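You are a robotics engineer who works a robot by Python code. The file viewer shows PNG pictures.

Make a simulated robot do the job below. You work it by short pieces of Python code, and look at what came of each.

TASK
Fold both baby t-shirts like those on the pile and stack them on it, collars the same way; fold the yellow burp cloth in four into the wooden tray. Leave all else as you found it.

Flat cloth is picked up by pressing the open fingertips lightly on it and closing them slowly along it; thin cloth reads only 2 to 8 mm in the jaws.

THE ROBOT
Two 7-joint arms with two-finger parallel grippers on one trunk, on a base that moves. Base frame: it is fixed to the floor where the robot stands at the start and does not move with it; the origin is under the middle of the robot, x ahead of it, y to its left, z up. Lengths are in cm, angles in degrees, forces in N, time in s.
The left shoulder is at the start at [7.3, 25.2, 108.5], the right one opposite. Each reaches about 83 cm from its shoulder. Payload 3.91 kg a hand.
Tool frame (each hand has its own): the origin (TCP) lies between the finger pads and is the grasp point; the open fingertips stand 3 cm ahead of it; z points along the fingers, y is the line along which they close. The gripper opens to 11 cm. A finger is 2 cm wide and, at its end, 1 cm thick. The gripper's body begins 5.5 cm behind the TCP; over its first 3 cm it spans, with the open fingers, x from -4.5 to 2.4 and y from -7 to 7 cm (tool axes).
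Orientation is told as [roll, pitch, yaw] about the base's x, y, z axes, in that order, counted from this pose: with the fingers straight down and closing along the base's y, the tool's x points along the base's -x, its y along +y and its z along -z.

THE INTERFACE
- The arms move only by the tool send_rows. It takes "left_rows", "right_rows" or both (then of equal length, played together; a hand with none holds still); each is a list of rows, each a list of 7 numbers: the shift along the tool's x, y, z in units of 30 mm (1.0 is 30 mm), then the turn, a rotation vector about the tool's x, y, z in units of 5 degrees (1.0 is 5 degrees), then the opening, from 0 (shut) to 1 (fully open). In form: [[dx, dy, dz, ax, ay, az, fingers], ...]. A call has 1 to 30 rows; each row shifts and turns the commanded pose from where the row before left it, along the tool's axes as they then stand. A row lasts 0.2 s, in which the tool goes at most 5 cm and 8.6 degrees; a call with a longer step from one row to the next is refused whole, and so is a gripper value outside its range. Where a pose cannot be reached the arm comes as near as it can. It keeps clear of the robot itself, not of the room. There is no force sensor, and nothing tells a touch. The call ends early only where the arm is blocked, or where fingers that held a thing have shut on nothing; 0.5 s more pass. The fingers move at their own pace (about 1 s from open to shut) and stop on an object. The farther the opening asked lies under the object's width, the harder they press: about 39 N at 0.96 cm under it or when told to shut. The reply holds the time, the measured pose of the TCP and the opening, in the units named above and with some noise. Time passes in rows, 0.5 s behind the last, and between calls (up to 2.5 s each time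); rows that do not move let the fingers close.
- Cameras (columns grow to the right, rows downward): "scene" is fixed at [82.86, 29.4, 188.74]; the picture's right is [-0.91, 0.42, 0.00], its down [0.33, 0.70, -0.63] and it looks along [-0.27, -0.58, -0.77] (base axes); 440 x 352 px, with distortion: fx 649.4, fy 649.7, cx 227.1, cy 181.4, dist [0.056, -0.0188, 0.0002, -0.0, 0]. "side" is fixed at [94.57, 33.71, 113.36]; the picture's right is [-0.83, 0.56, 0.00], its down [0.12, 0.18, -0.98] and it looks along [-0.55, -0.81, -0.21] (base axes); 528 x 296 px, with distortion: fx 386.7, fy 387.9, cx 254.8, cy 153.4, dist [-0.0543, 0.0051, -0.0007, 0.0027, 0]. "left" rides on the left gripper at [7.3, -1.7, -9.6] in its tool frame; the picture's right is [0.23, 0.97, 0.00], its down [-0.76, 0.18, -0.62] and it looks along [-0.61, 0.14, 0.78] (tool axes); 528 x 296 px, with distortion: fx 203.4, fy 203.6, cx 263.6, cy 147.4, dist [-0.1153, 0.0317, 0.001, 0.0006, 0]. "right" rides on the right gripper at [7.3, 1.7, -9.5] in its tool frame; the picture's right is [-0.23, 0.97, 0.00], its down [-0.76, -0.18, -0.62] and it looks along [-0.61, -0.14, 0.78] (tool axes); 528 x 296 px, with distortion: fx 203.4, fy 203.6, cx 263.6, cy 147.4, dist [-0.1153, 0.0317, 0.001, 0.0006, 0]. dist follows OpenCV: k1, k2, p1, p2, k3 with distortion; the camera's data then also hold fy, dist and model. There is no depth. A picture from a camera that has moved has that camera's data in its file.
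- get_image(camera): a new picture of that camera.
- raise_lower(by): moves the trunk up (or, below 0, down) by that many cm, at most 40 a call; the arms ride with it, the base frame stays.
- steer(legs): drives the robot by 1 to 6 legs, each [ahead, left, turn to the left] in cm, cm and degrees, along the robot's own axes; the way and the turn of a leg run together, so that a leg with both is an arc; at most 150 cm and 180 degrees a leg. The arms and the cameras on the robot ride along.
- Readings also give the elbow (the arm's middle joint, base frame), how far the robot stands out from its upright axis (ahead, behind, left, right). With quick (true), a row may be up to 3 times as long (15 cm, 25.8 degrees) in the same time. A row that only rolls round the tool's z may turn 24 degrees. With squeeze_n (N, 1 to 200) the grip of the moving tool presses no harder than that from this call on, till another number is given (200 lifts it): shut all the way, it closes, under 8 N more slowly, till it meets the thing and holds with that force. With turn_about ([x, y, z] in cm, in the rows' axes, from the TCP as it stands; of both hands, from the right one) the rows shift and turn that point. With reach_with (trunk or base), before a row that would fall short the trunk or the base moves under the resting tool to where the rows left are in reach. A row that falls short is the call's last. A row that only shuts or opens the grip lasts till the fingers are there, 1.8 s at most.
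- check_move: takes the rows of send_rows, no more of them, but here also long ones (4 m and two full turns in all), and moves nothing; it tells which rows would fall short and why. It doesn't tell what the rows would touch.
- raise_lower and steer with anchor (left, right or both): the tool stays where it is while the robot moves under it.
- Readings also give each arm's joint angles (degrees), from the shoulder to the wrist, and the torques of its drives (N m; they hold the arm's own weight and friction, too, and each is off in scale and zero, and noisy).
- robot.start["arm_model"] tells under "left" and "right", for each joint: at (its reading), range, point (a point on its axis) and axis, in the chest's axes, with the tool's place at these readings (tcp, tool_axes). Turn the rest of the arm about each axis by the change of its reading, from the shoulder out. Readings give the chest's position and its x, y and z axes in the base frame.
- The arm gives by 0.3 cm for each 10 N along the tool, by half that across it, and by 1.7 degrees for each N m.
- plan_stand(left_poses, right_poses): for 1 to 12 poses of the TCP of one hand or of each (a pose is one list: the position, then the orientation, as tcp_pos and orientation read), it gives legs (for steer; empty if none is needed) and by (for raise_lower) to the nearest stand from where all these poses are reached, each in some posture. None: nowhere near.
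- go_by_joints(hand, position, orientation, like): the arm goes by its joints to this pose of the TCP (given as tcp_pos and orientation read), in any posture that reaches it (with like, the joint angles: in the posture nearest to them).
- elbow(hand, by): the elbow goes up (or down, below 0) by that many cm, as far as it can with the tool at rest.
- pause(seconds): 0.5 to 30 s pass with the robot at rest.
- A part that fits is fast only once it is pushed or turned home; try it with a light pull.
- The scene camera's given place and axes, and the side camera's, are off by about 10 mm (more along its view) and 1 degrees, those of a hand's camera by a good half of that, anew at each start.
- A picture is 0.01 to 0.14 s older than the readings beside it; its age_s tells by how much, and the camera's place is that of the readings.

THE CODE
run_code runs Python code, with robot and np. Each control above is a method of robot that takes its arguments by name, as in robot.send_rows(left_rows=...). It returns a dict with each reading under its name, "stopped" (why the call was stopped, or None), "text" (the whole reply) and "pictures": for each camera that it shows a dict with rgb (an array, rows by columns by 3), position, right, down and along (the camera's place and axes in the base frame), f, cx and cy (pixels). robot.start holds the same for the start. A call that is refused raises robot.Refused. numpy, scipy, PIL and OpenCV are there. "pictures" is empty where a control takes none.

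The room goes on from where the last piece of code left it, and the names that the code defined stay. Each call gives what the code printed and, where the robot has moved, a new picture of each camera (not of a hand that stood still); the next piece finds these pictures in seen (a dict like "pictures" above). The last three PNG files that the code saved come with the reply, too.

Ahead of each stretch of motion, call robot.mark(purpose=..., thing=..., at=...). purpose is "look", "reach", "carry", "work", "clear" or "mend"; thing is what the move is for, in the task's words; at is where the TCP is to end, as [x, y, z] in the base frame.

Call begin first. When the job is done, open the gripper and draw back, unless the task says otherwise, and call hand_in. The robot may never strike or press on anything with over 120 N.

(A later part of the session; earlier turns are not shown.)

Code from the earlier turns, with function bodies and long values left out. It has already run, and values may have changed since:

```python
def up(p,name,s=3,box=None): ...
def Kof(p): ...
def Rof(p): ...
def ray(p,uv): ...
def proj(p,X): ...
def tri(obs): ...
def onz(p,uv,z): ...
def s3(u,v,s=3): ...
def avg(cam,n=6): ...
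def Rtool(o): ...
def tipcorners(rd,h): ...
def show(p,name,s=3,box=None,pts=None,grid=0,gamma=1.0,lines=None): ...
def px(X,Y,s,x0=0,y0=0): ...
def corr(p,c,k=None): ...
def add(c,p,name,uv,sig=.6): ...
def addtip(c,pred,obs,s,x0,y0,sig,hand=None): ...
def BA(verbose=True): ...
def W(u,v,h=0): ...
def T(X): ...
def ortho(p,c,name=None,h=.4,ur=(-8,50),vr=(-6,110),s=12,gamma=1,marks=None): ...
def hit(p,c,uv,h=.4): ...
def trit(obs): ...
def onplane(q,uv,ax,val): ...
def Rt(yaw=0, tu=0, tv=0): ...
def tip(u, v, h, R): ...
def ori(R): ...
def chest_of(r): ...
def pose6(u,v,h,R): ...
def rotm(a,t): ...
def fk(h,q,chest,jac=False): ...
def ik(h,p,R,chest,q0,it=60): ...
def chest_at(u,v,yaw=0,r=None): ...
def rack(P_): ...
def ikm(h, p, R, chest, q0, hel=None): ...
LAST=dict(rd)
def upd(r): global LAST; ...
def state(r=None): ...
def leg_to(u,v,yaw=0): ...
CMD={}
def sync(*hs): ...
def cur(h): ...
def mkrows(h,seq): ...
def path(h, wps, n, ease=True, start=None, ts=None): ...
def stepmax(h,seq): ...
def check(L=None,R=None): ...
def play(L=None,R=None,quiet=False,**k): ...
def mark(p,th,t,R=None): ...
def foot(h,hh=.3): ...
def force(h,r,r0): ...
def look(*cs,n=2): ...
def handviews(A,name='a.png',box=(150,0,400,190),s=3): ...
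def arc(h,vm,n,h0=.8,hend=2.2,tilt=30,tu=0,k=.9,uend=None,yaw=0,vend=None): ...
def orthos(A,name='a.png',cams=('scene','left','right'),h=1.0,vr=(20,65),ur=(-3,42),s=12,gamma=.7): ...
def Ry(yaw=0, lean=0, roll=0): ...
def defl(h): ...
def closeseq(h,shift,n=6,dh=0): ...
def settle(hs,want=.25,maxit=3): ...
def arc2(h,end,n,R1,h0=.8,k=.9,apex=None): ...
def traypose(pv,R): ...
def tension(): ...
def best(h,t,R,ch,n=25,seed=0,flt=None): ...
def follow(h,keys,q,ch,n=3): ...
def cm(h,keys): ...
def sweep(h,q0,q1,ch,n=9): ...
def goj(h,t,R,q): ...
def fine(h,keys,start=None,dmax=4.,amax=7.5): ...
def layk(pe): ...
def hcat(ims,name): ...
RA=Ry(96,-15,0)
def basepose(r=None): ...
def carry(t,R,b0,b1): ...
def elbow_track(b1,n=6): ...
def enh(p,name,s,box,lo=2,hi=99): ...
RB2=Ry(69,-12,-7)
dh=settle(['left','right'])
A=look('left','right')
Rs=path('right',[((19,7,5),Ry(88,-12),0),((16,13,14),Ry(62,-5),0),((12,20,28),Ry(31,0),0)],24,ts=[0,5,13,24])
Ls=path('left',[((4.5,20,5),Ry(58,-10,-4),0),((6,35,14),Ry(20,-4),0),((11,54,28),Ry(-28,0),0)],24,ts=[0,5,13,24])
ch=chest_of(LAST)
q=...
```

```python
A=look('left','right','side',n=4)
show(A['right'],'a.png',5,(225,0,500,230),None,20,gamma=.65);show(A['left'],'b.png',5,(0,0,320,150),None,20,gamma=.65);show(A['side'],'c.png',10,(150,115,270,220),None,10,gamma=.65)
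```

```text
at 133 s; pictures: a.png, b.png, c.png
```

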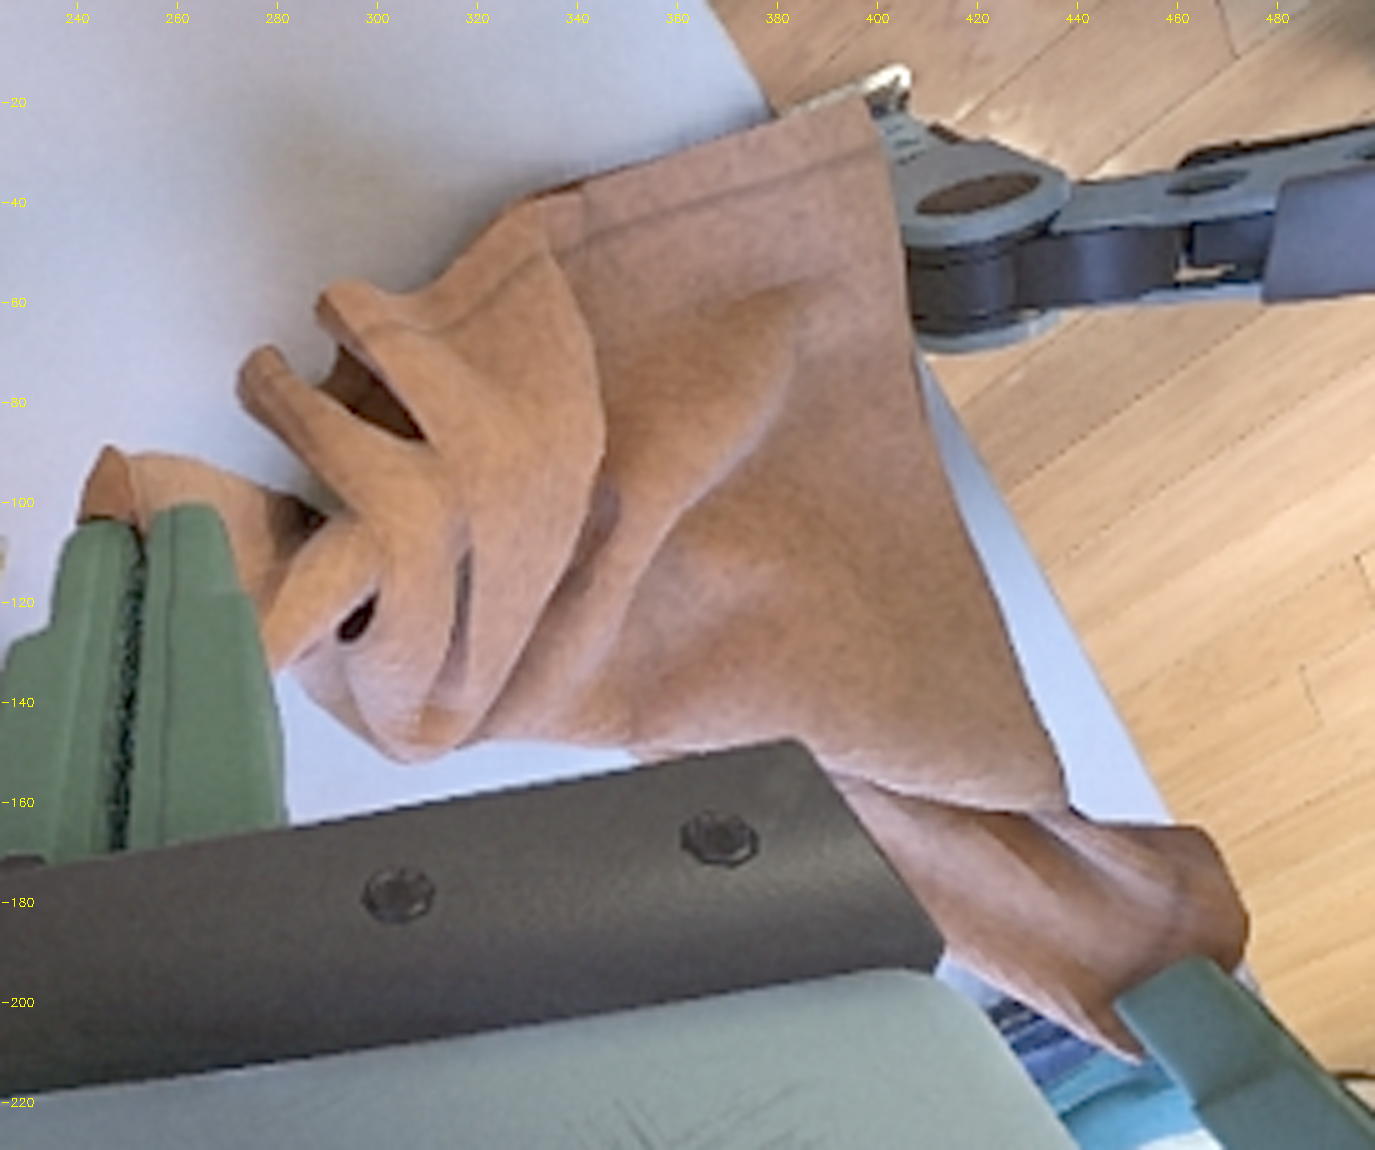

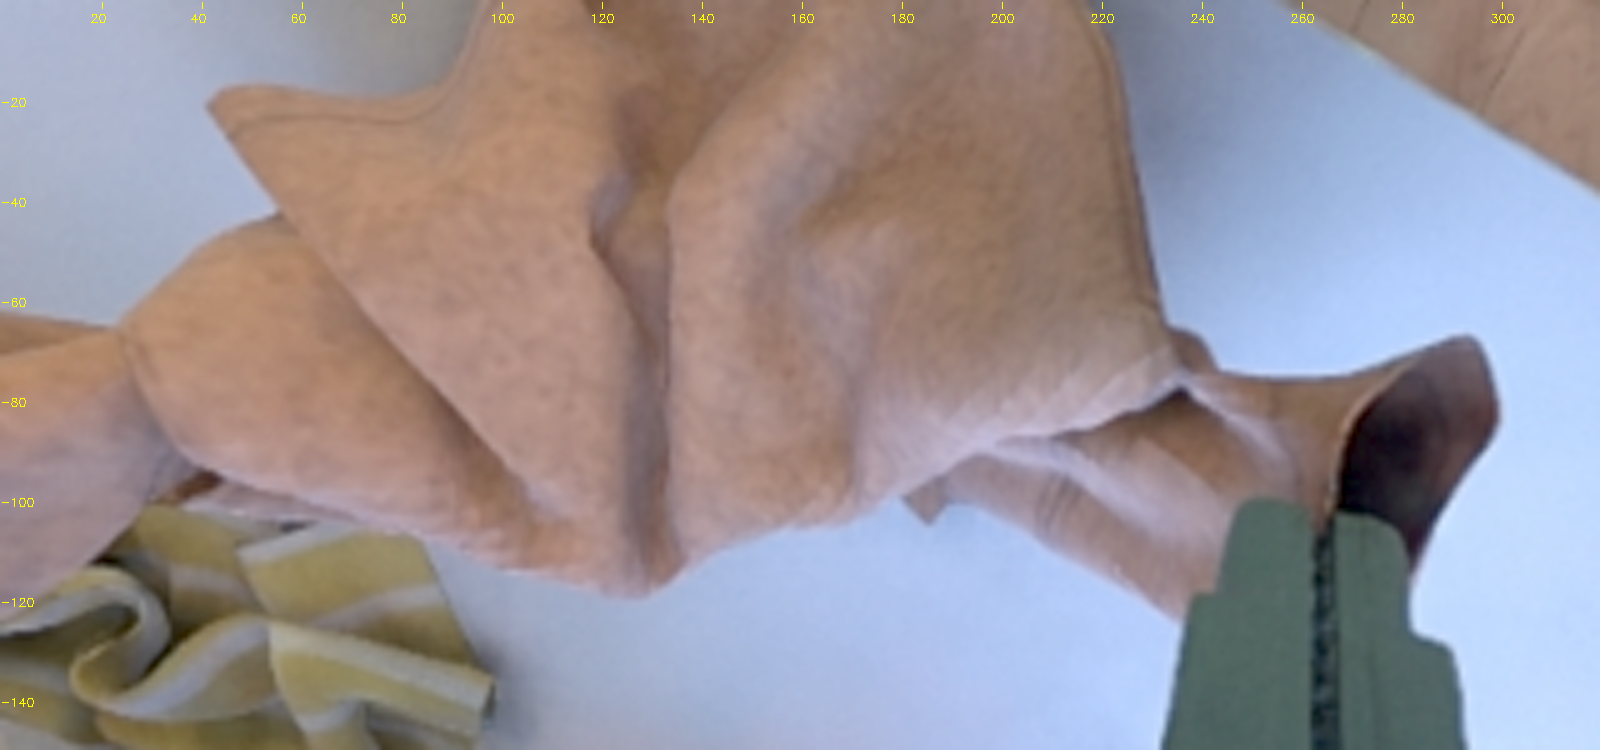

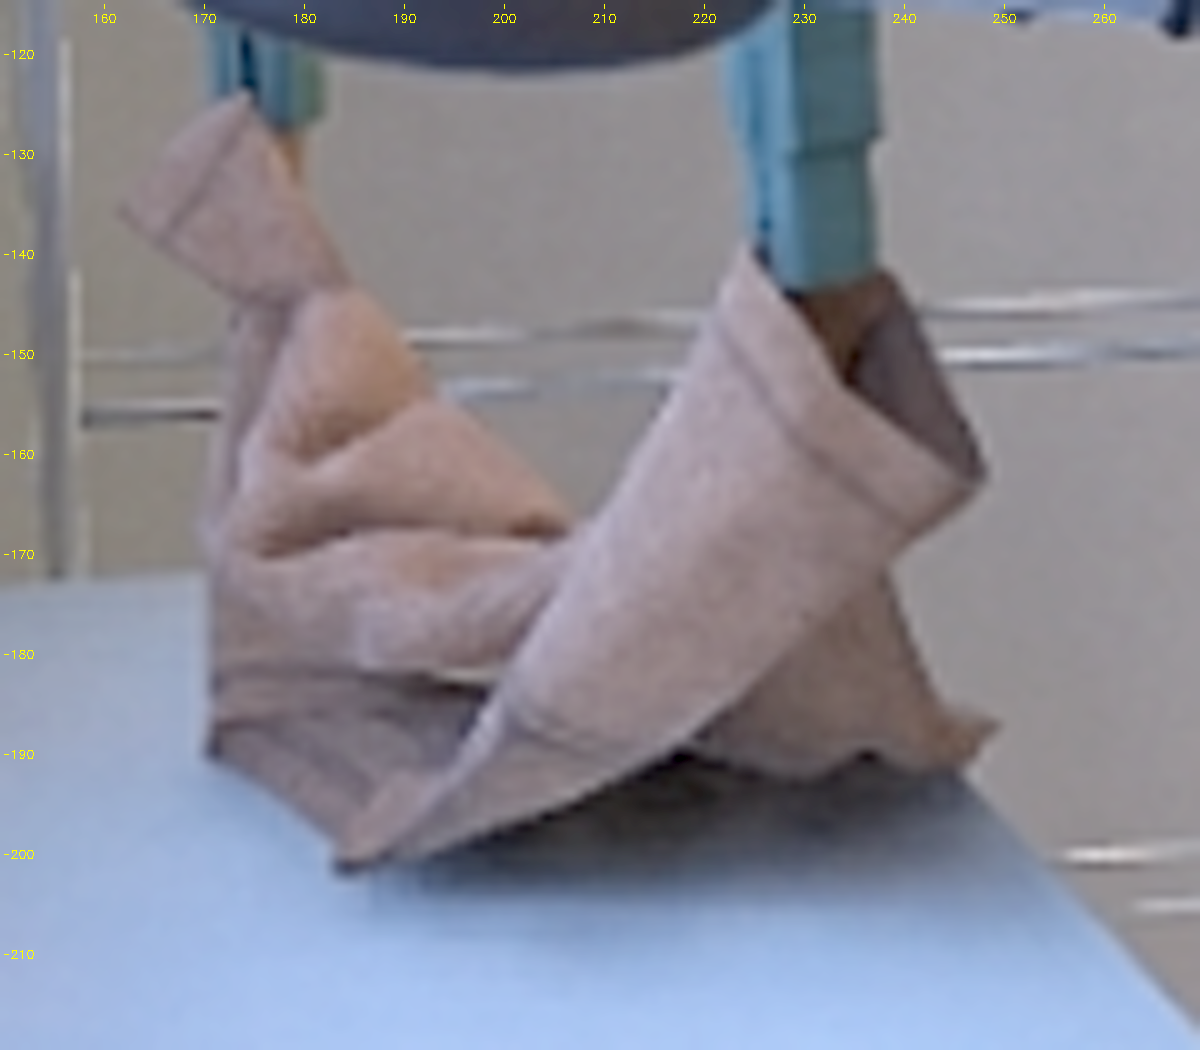

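```python
Rs=path('right',[((16,23.5,25),Ry(15,0),0)],13);Ls=path('left',[((15,54.5,25),Ry(-8,0),0)],13)
q=LAST['right_joint angles']
for t,R,w in Rs[3::3]:
    q,e,pts=ik('right',tip(*t,R),R,ch,q);print(q.round(),round(e,2),T(pts[3]).round(),round(rack(pts[3])))
if check(Ls,Rs):
    mark('work','orange baby t-shirt',Rs[-1][0],Rs[-1][1]);play(Ls,Rs)
    A=look('left','right','side','scene',n=3);show(A['side'],'c.png',6,(120,70,320,260),None,10,gamma=.65);show(A['scene'],'a.png',5,(90,90,330,330),None,20,gamma=.7)
```

```text
[ 132.   13.  -84.   73.   97. -104.  -10.] 0.0 [-10.   2.  34.] 10
[ 134.   10.  -83.   71.  100. -105.    3.] 0.0 [-9.  4. 35.] 11
[ 137.    7.  -82.   69.  102. -106.   16.] 0.0 [-9.  6. 37.] 12
[ 139.    5.  -81.   67.  103. -106.   25.] 0.0 [-8.  7. 38.] 13
left 13 step (np.float64(2.0), np.float64(2.1))
right 13 step (np.float64(1.3), np.float64(4.1))
check: every row is in reach
left tip [14.92 54.52 25.04] ori(table) [-0.2  0.  -7.9] w 0.17 elb [12. 83. 35.] q [144, 60, -80, 118, -64, 110, -99]
right tip [15.95 23.52 25.01] ori(table) [ 0.1  0.2 15.2] w 0.22 elb [-8.  7. 38.] q [139, 5, -83, 67, 104, -105, 25]
base [-33.3  45.7] -24.9 chest [21.83, -19.79, 109.61] t 137.1 stopped None rack 13
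err {'left': [-0.08, 0.03, 0.04], 'right': [-0.03, 0.02, 0.01]}
at 138 s; pictures: scene, right, left, side, c.png, a.png
```

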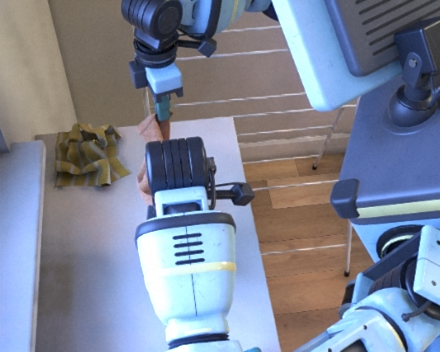

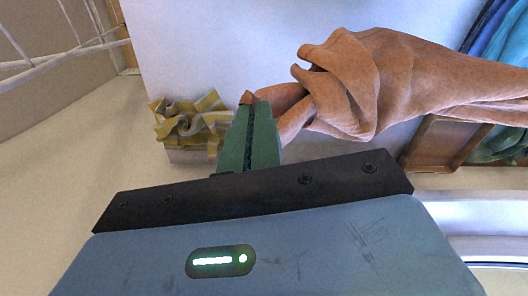

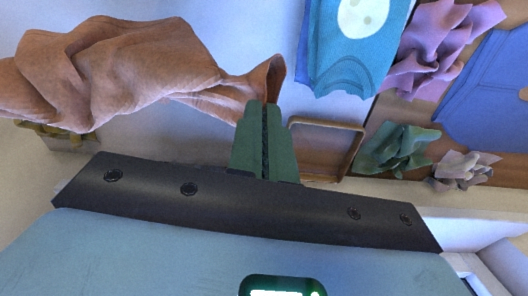

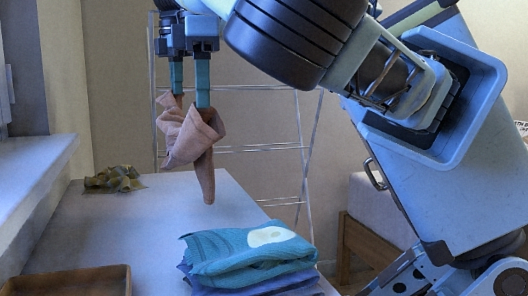

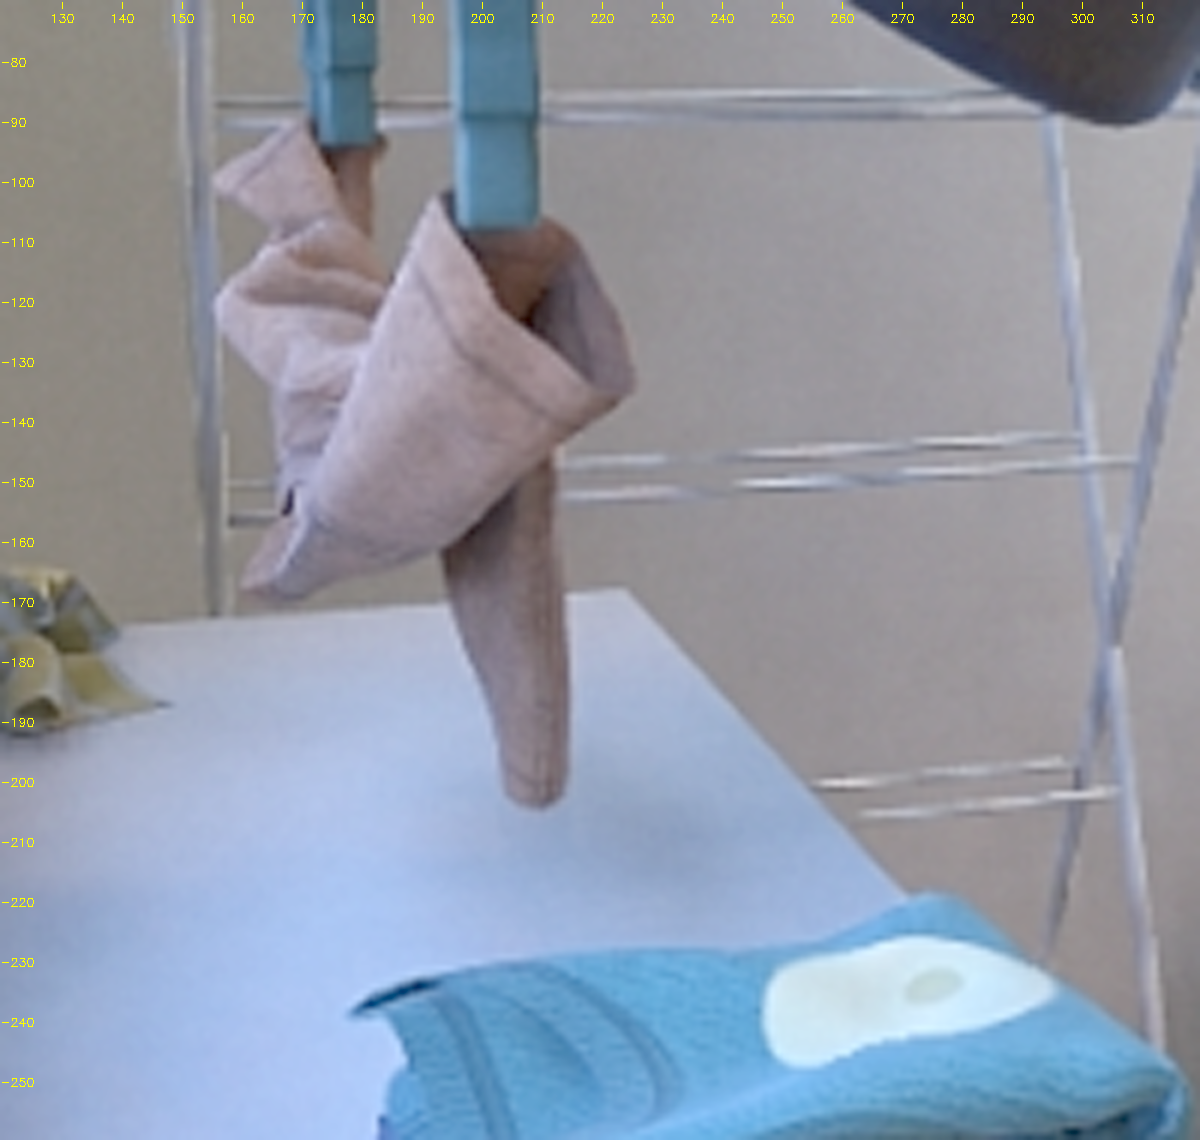

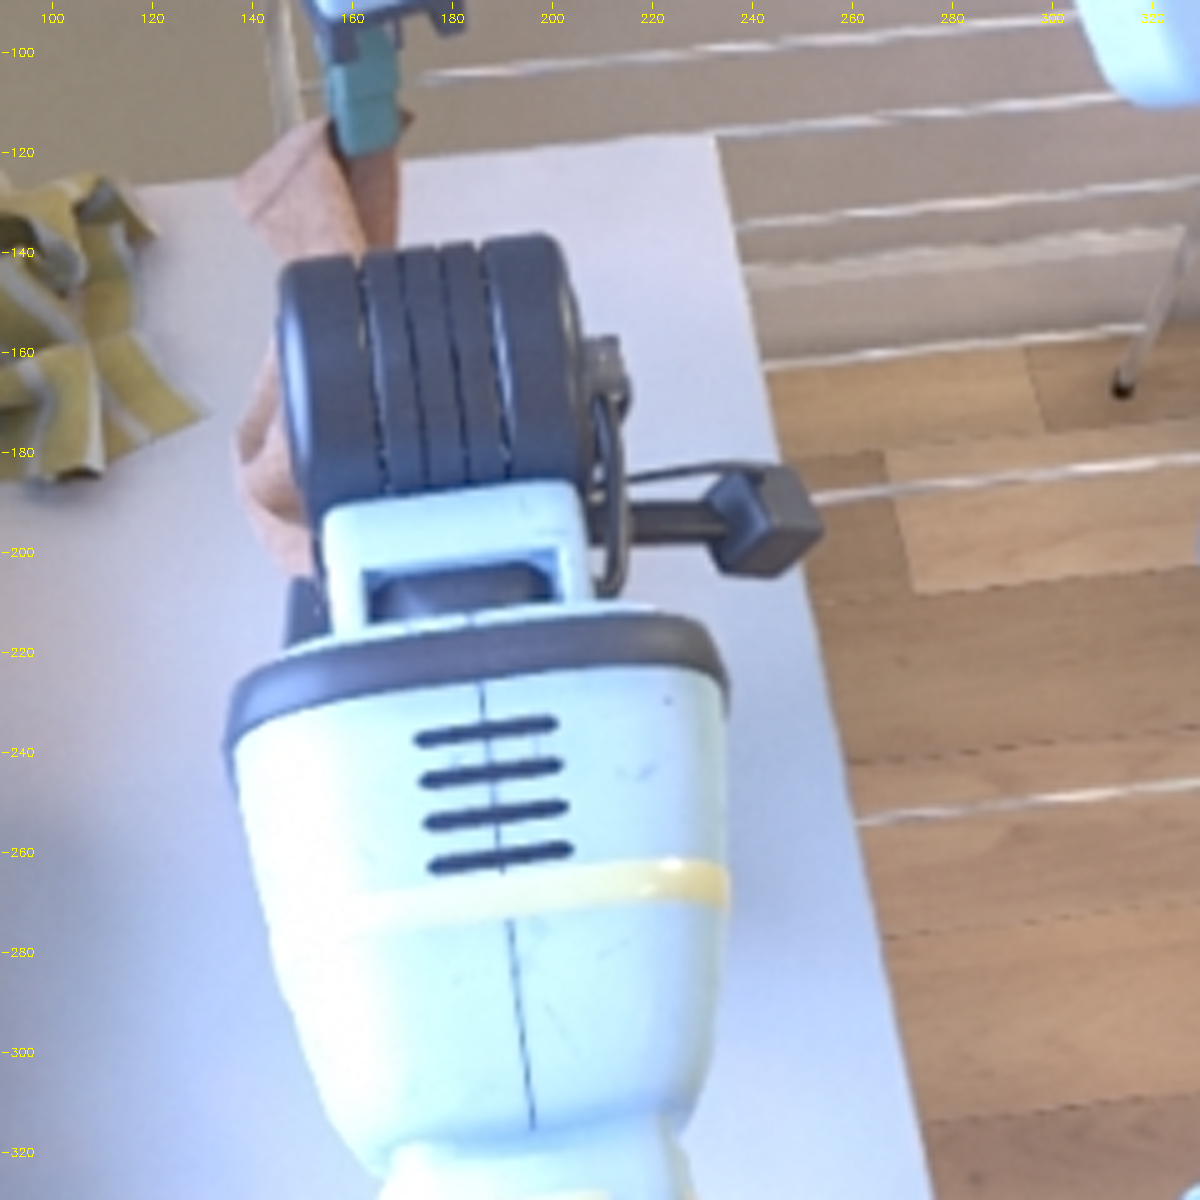

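```python
A=look('left','right',n=6)
show(A['right'],'a.png',6,(230,10,528,160),None,20,gamma=.65);show(A['left'],'b.png',6,(0,0,300,150),None,20,gamma=.65)
```

```text
at 138 s; pictures: a.png, b.png
```

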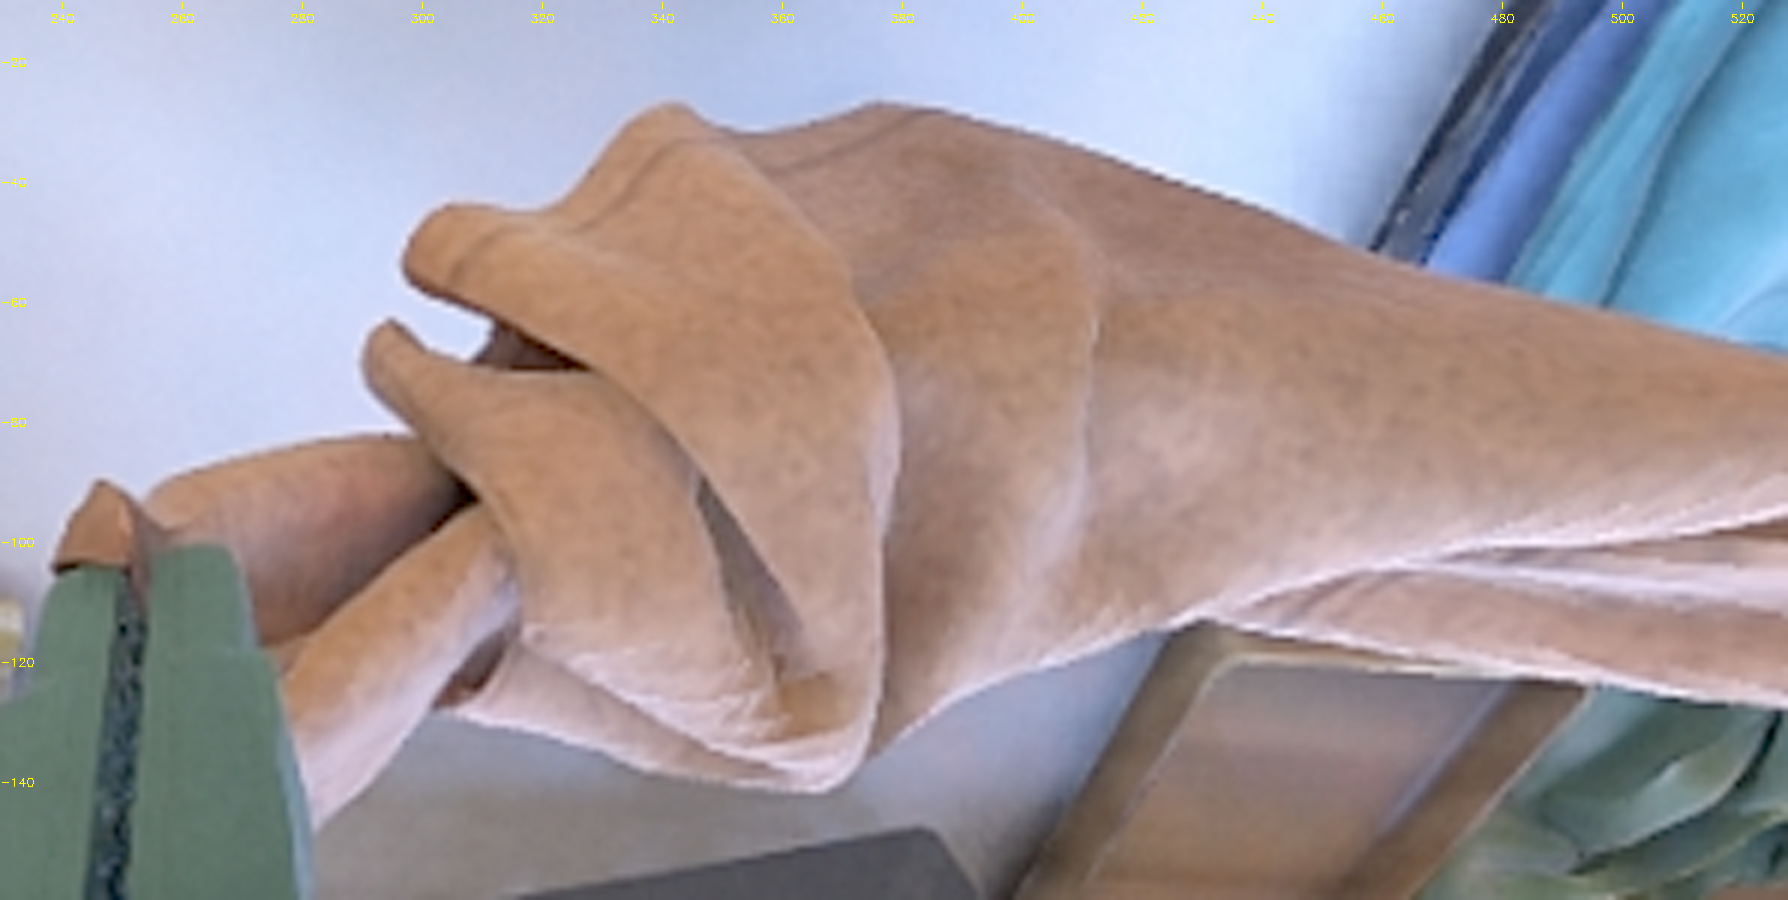

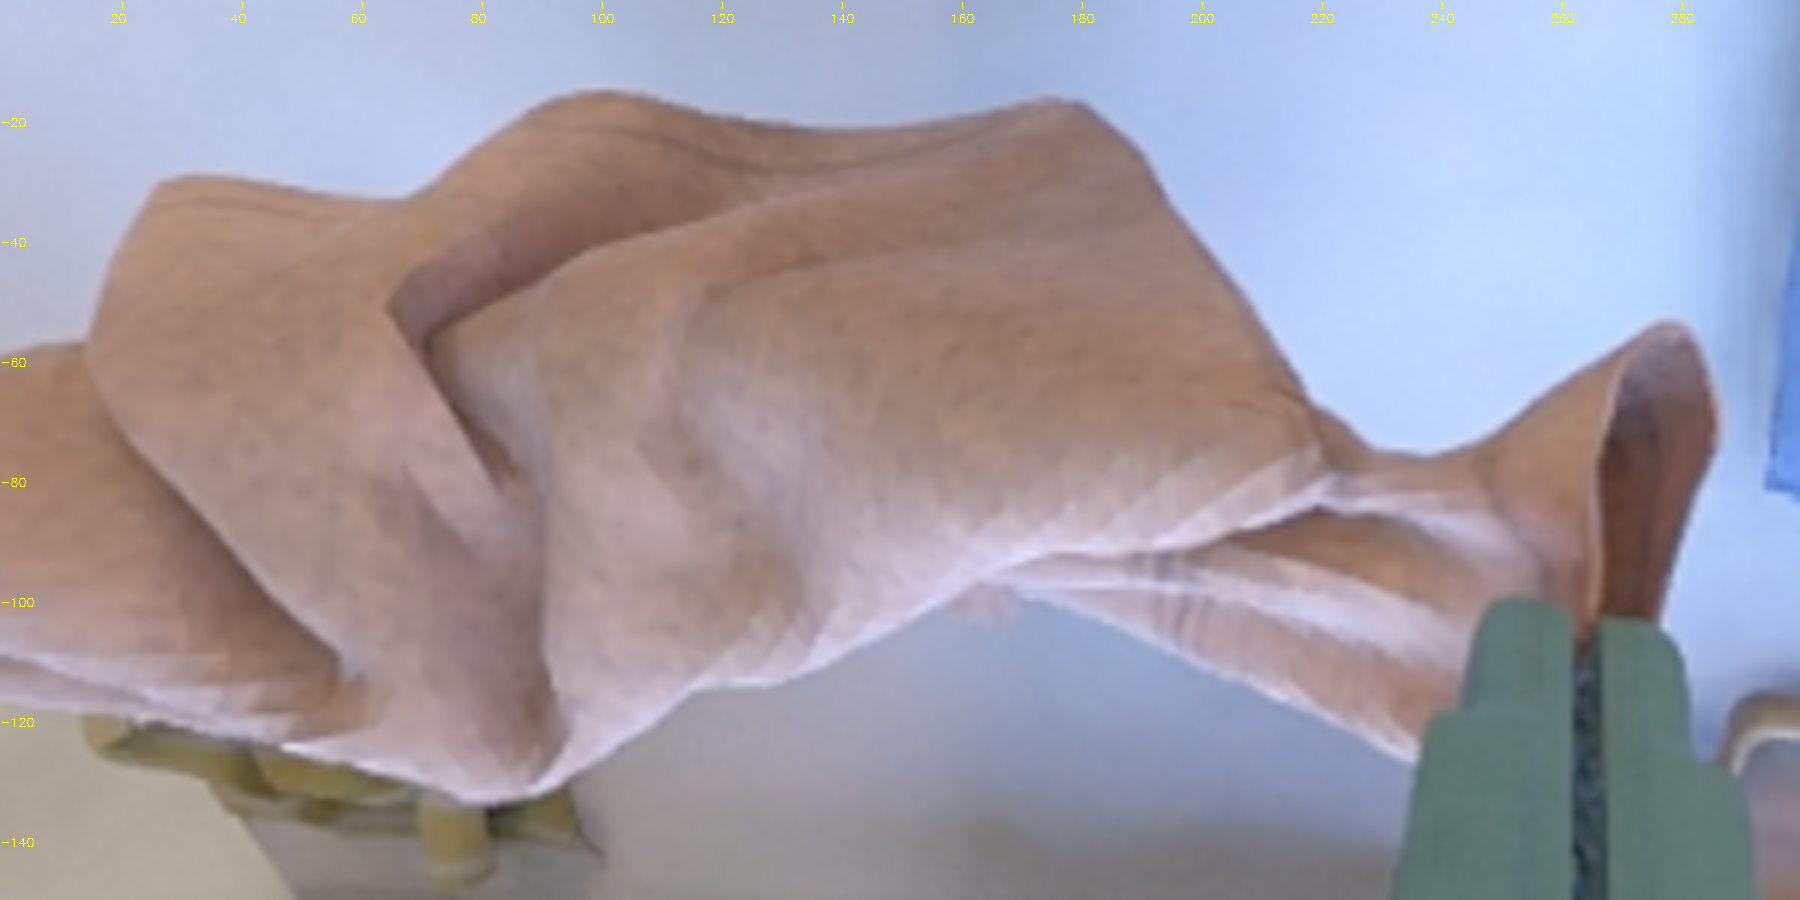

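```python
r0=dict(LAST)
play(path('left',[((15,56.5,26),Ry(-8,0),0)],3),path('right',[((16,23.5,26),Ry(15,0),0)],3))
print(force('left',LAST,r0),force('right',LAST,r0))
def shake(offs):
    out={}
    for h in('left','right'):
        t,R,w=cur(h);out[h]=[(t+np.array(o),R,w) for o in offs]
    return out['left'],out['right']
Ls,Rs=shake([(-3,0,3),(-6,0,6),(-6,0,6),(3,0,-4),(3,0,-4),(-6,0,6),(-6,0,6),(3,0,-4),(3,0,-4),(0,0,0)])
if check(Ls,Rs):
    play(Ls,Rs,quick=True)
    A=look('left','right','side',n=2);show(A['side'],'c.png',6,(120,70,320,260),None,10,gamma=.65)
```

```text
left tip [14.93 56.51 26.04] ori(table) [-0.1  0.  -7.9] w 0.17 elb [11. 84. 35.] q [145, 62, -79, 118, -63, 112, -101]
right tip [15.95 23.56 26.03] ori(table) [-0.1 -0.2 14.8] w 0.22 elb [-9.  7. 40.] q [143, 5, -86, 66, 108, -104, 24]
base [-33.3  45.7] -24.9 chest [21.83, -19.77, 109.58] t 138.6 stopped None rack 12
err {'left': [-0.07, 0.02, 0.04], 'right': [-0.06, 0.06, 0.03]}
[-0.1 -0.2 -0.7] [-2.8 -0.4 -0.5]
left 10 step (np.float64(13.5), np.float64(0.0))
right 10 step (np.float64(13.5), np.float64(0.0))
check: every row is in reach
left tip [14.95 56.56 26.05] ori(table) [-0.2 -0.1 -7.9] w 0.17 elb [11. 85. 36.] q [146, 63, -81, 118, -63, 111, -101]
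right tip [15.93 23.5  26.01] ori(table) [-0.1 -0.1 15. ] w 0.22 elb [-9.  7. 40.] q [142, 5, -85, 66, 107, -104, 24]
base [-33.3  45.7] -24.9 chest [21.82, -19.8, 109.66] t 141.6 stopped None rack 12
err {'left': [-0.05, 0.07, 0.05], 'right': [-0.07, 0.01, 0.01]}
at 143 s; pictures: scene, right, left, side, c.png
```

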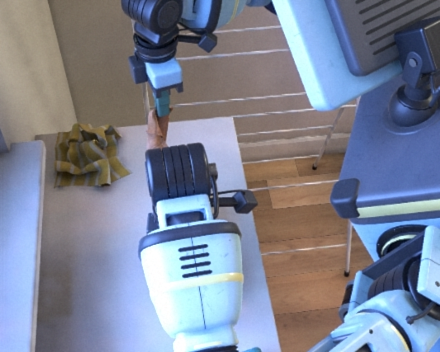

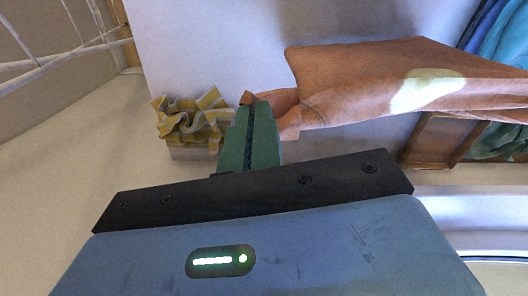

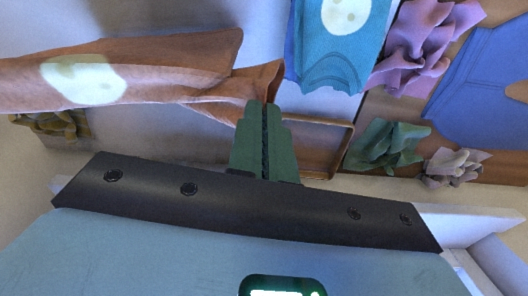

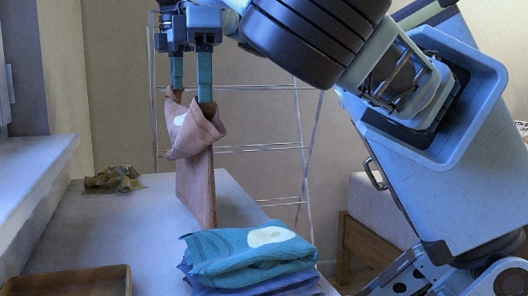

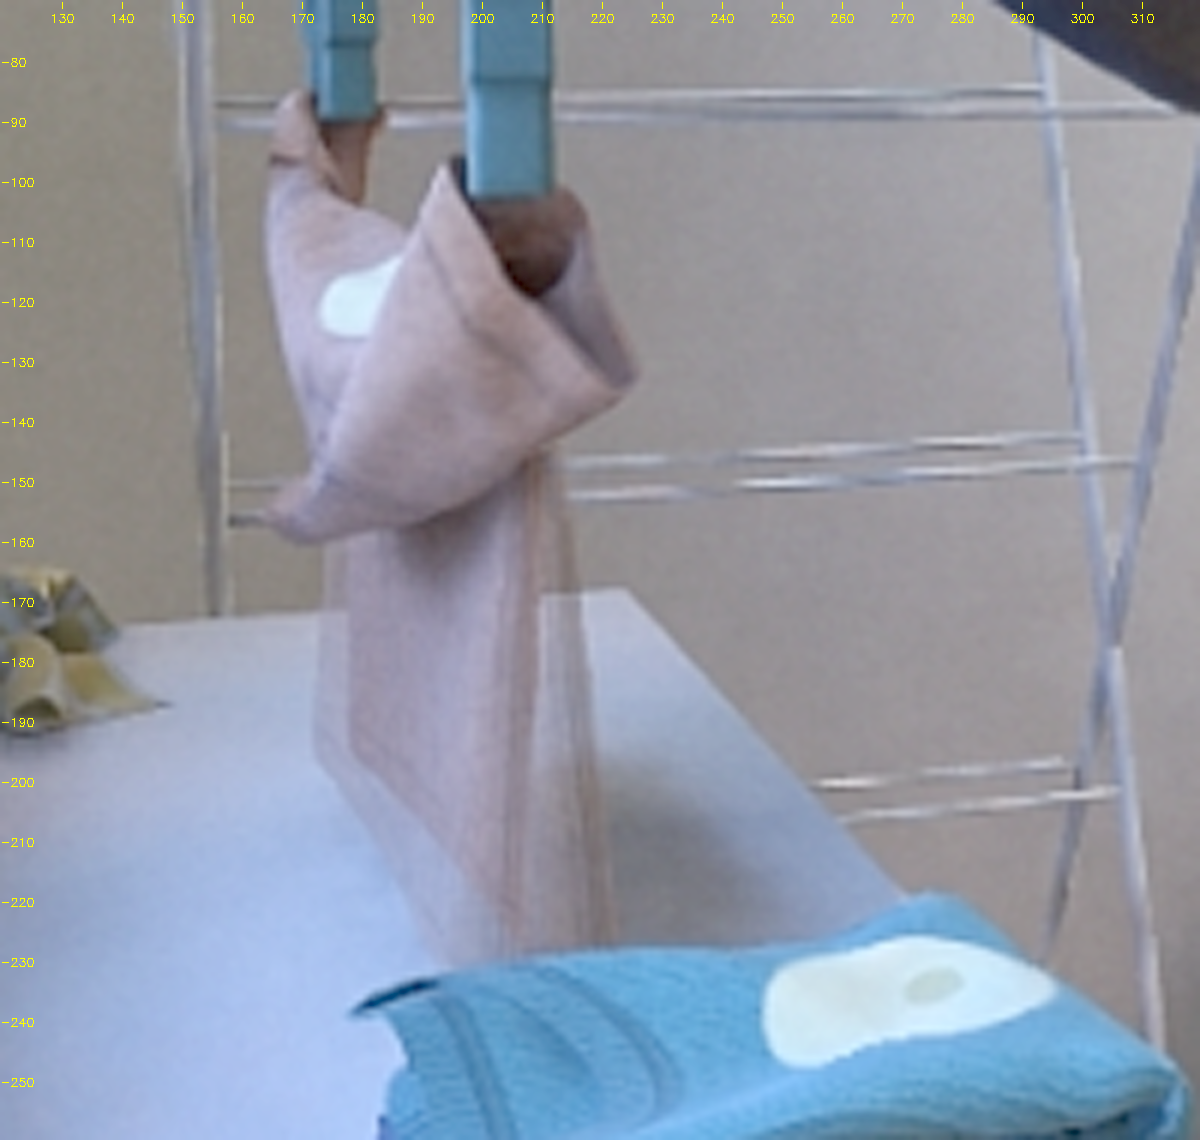

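```python
def bars(el):
    t=T(el);return round(float(min(np.hypot(t[1]+3.5,t[2]-46.3),np.hypot(t[1]+13.3,t[2]-23.3))),1)
def predict(h,seq,step=4):
    q=LAST[h+'_joint angles'];ch=chest_of(LAST);out=[]
    for i,(t,R,w) in enumerate(seq):
        q,e,pts=ik(h,tip(*t,R),R,ch,q)
        if i%step==step-1: out.append((T(pts[3]).round().astype(int).tolist(),bars(pts[3]) if h=='right' else round(e,1)))
    print(h,out)
kL=[];kR=[]
for cu,cv,th,hh,ln in[(16,38,30,25.5,15),(15.5,32,68,25,28),(15,29,88,22.5,32),(15,38,90,13,26),(15,47,90,5.5,14),(15,51,90,2.2,8)]:
    d=16.2*np.array([np.sin(np.radians(th)),np.cos(np.radians(th))])
    kL.append(((cu+d[0],cv+d[1],hh),Rt(yaw=-8-22*th/90,tv=-ln*.8,tu=15*th/90),0));kR.append(((cu-d[0],cv-d[1],hh),Rt(yaw=15-75*th/90,tv=-ln),0))
ts=[0,5,11,15,21,26,30]
Ls=path('left',kL,30,ts=ts);Rs=path('right',kR,30,ts=ts);predict('right',Rs);predict('left',Ls)
ok=check(Ls,Rs)
```

```text
right [([-10, 5, 41], 10.3), ([-12, 6, 44], 9.5), ([-13, 9, 47], 12.2), ([-11, 13, 47], 16.4), ([-8, 19, 43], 23.1), ([-5, 23, 37], 27.7), ([-4, 22, 27], 32.1)]
left [([11, 84, 35], np.float64(0.0)), ([13, 81, 34], np.float64(0.0)), ([16, 73, 34], np.float64(0.0)), ([17, 68, 33], np.float64(0.0)), ([16, 75, 30], np.float64(0.0)), ([15, 80, 28], np.float64(0.0)), ([14, 81, 27], np.float64(0.0))]
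left 30 step (np.float64(3.4), np.float64(3.0))
right 30 step (np.float64(3.0), np.float64(6.7))
check: right hand would fall short: row 19, 20, 21, 22, 23, 24, 25, 26, 27, 28, 29, 30 (row 19: the arm would meet the robot's body; short by 1.3 cm and 1.0 degrees; no clear posture reaches the last pose from here; it does with the base 0.0 cm ahead and 10.0 to the left; it does with the tool turned by [13.0, -8.0, 1.0] degrees about the base axes; with reach_with the robot looks for a place from which the rows are in reach)
at 145 s; pictures: scene, side
```

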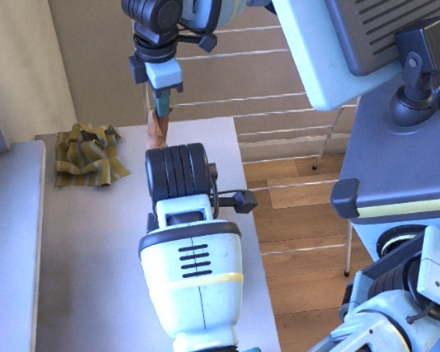

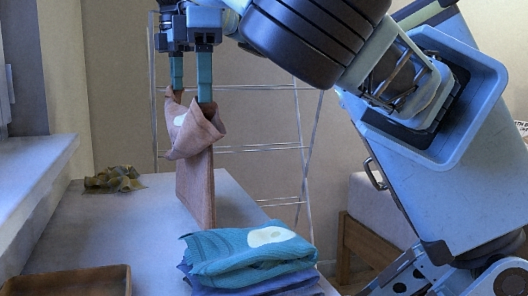

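```python
def mk(keys,tuR):
    kL=[];kR=[]
    for cu,cv,th,hh,ln in keys:
        d=16.2*np.array([np.sin(np.radians(th)),np.cos(np.radians(th))])
        kL.append(((cu+d[0],cv+d[1],hh),Rt(yaw=-8-22*th/90,tv=-ln,tu=15*th/90),0));kR.append(((cu-d[0],cv-d[1],hh),Rt(yaw=15-60*th/90,tv=-ln*.3,tu=tuR*th/90),0))
    ts=[0,5,11,15,21,26,30]
    return path('left',kL,30,ts=ts),path('right',kR,30,ts=ts)
for tuR in(-12,0):
  for keys in([(17,41,30,24.5,10),(16.5,36,62,23.5,18),(16,33,80,20.5,20),(16,40,82,12,15),(16,46,82,5.5,8),(16,50,82,2.2,0)],):
    Ls,Rs=mk(keys,tuR);predict('right',Rs,3);check(Ls,Rs)
```

```text
right [([-9, 6, 40], 11.8), ([-10, 6, 40], 11.0), ([-11, 5, 41], 9.9), ([-11, 5, 42], 9.2), ([-11, 5, 42], 10.0), ([-8, 8, 40], 13.6), ([-6, 12, 37], 18.2), ([-5, 15, 35], 22.2), ([-4, 18, 33], 25.1), ([-4, 19, 32], 26.8)]
left 30 step (np.float64(3.1), np.float64(2.5))
right 30 step (np.float64(2.6), np.float64(4.3))
check: right hand would fall short: row 26 (row 26: the arm would meet the robot's body; short by 0.9 cm and 0.0 degrees; another posture of the arm reaches the last pose; with reach_with the robot looks for a place from which the rows are in reach)
right [([-10, 6, 40], 11.4), ([-10, 5, 41], 10.2), ([-12, 4, 42], 8.7), ([-12, 3, 43], 7.8), ([-12, 4, 43], 8.4), ([-9, 7, 41], 12.0), ([-7, 11, 39], 16.8), ([-5, 15, 36], 20.9), ([-5, 17, 34], 23.8), ([-4, 19, 33], 25.6)]
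left 30 step (np.float64(3.1), np.float64(2.5))
right 30 step (np.float64(2.6), np.float64(4.2))
check: every row is in reach
at 145 s; pictures: scene, side
```

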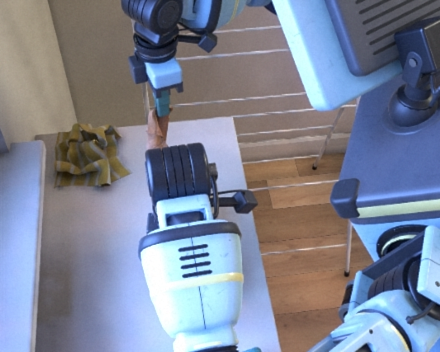

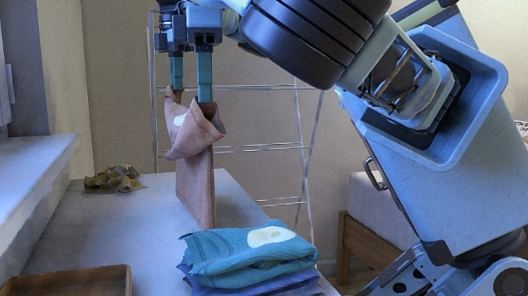

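```python
state()
A=look('scene','side','left','right')
print(A.keys())
```

```text
left tip [14.95 56.56 26.05] ori(table) [-0.2 -0.1 -7.9] w 0.17 elb [11. 85. 36.] q [146, 63, -81, 118, -63, 111, -101]
right tip [15.93 23.5  26.01] ori(table) [-0.1 -0.1 15. ] w 0.22 elb [-9.  7. 40.] q [142, 5, -85, 66, 107, -104, 24]
base [-33.3  45.7] -24.9 chest [21.82, -19.8, 109.66] t 141.6 stopped None rack 12
dict_keys(['scene', 'side', 'left', 'right'])
at 145 s; pictures: none, as the robot has not moved
```

```python
show(A['scene'],'a.png',2)
show(A['side'],'b.png',2)
handviews(A,'c.png')
```

```text
at 145 s; pictures: a.png, b.png, c.png
```

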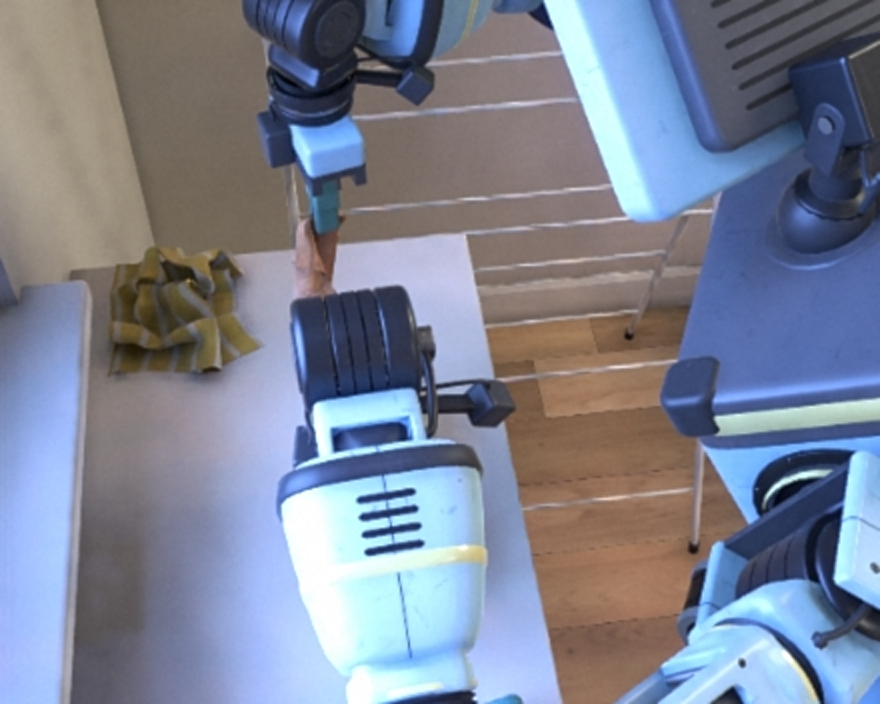

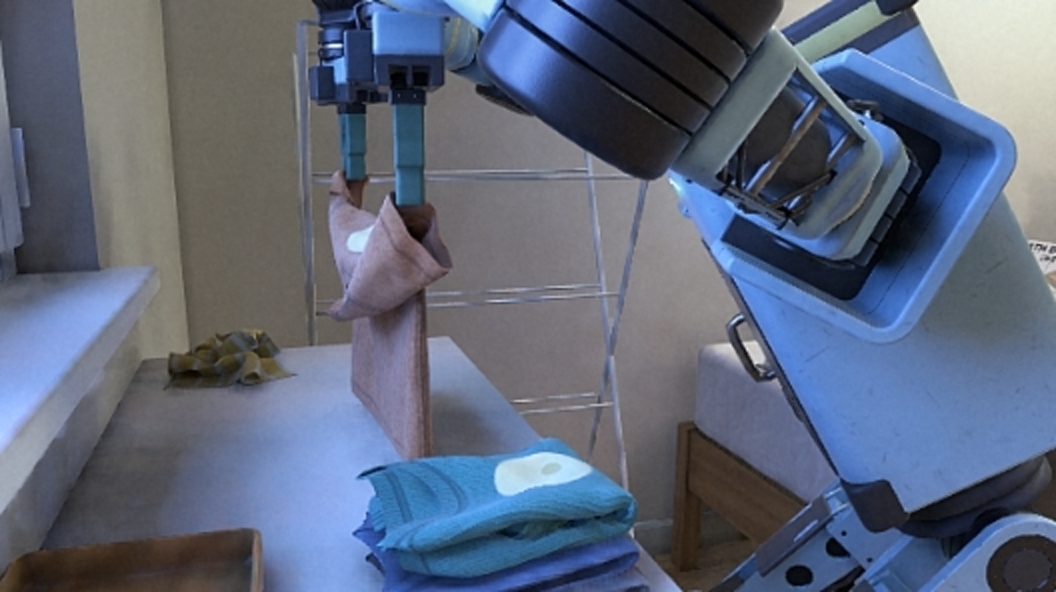

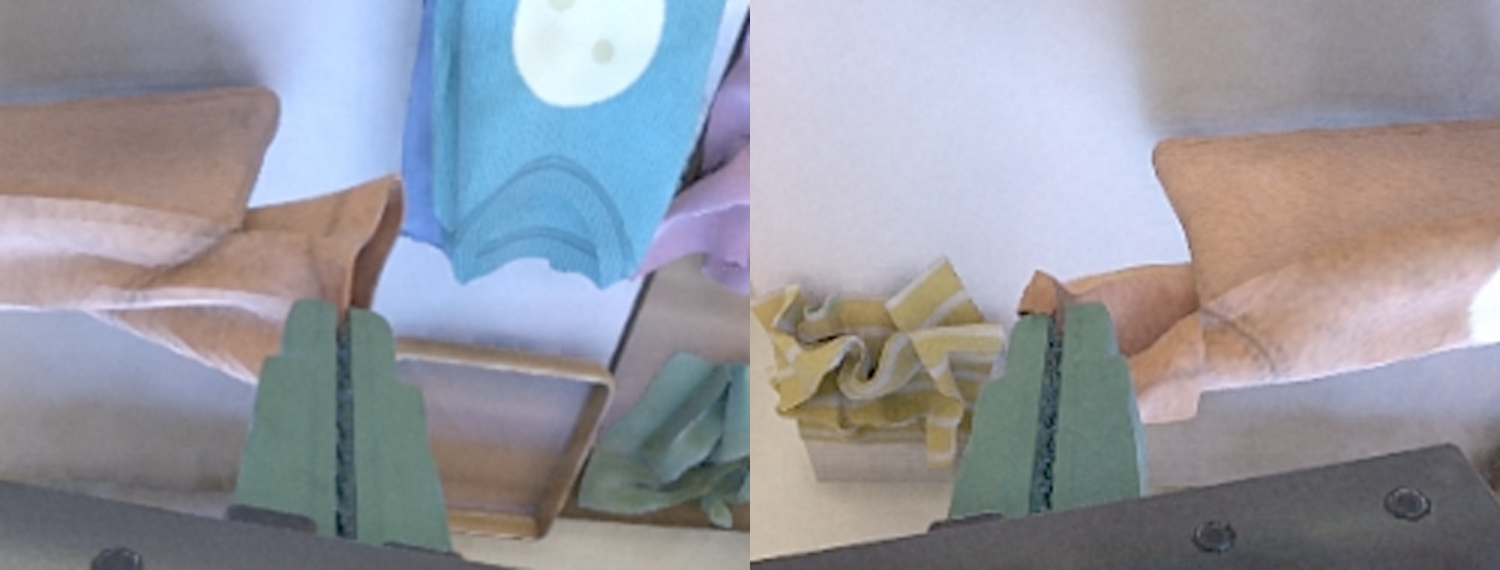

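```python
def mk2(keys,ts,n=30):
    kL=[];kR=[]
    for cu,cv,th,hh,ln,tuR in keys:
        d=16.2*np.array([np.sin(np.radians(th)),np.cos(np.radians(th))])
        kL.append(((cu+d[0],cv+d[1],hh),Rt(yaw=-8-22*th/90,tv=-ln,tu=15*th/90),0));kR.append(((cu-d[0],cv-d[1],hh),Rt(yaw=15-60*th/90,tv=-ln*.3,tu=tuR),0))
    return path('left',kL,n,ts=ts),path('right',kR,n,ts=ts)
for name,keys in {
 'a':[(18,41,28,24.5,10,-4),(18.5,38,55,22.5,18,-10),(18,37.5,72,18.5,20,-10),(17,43,80,11.5,15,-5),(16.3,49,83,5.5,8,0),(16,53,84,2.2,0,0)],
 'b':[(19,41,28,24.5,10,-4),(20,38,52,21.5,18,-10),(19,39,68,17,20,-10),(17.5,44,78,11,15,-5),(16.3,50,83,5.5,8,0),(16,54,84,2.2,0,0)],
 }.items():
    L,R=mk2(keys,[0,5,11,15,21,26,30]);print(name);predict('right',R,2);predict('left',L,5);check(L,R)
```

```text
a
right [([-9, 7, 40], 12.2), ([-9, 7, 40], 11.9), ([-9, 6, 40], 11.7), ([-10, 6, 40], 11.5), ([-10, 6, 41], 11.3), ([-10, 6, 41], 11.4), ([-9, 7, 41], 12.1), ([-8, 9, 40], 13.6), ([-7, 11, 39], 15.7), ([-6, 13, 38], 18.3), ([-5, 16, 37], 21.1), ([-5, 18, 36], 23.8), ([-5, 20, 35], 25.9), ([-4, 21, 34], 27.6), ([-4, 22, 33], 28.7)]
left [([11, 84, 34], np.float64(0.0)), ([13, 81, 33], np.float64(0.0)), ([16, 77, 31], np.float64(0.0)), ([15, 79, 29], np.float64(0.0)), ([14, 82, 27], np.float64(0.0)), ([13, 82, 27], np.float64(0.0))]
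left 30 step (np.float64(2.3), np.float64(2.5))
right 30 step (np.float64(2.2), np.float64(3.8))
check: right hand would fall short: row 24, 28, 29, 30 (row 24: the arm would meet the robot's body; short by 1.5 cm and 1.0 degrees; no clear posture reaches the last pose from here; it does with the base 0.0 cm ahead and 10.0 to the left; it does with the tool turned by [13.0, 8.0, 0.0] degrees about the base axes; with reach_with the robot looks for a place from which the rows are in reach)
b
right [([-9, 7, 40], 12.4), ([-9, 7, 40], 12.4), ([-9, 7, 40], 12.3), ([-9, 7, 40], 12.2), ([-9, 7, 40], 12.1), ([-9, 7, 40], 12.2), ([-8, 8, 39], 13.2), ([-8, 9, 39], 14.9), ([-7, 11, 38], 16.8), ([-6, 13, 38], 19.1), ([-5, 16, 37], 21.9), ([-5, 19, 36], 24.8), ([-4, 21, 35], 26.9), ([-4, 22, 34], 28.5), ([-4, 22, 31], 29.8)]
left [([11, 84, 34], np.float64(0.0)), ([13, 81, 33], np.float64(0.0)), ([15, 79, 31], np.float64(0.0)), ([14, 80, 29], np.float64(0.0)), ([13, 83, 27], np.float64(0.0)), ([13, 83, 27], np.float64(0.0))]
left 30 step (np.float64(2.1), np.float64(2.5))
right 30 step (np.float64(2.6), np.float64(3.7))
check: right hand would fall short: row 23, 25, 26, 27, 28, 29, 30 (row 23: the arm would meet the robot's body; short by 0.9 cm and 1.0 degrees; no clear posture reaches the last pose from here; it does with the base 0.0 cm ahead and 10.0 to the left; it does with the tool turned by [15.0, -4.0, 0.0] degrees about the base axes; with reach_with the robot looks for a place from which the rows are in reach)
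at 145 s; pictures: scene, side
```

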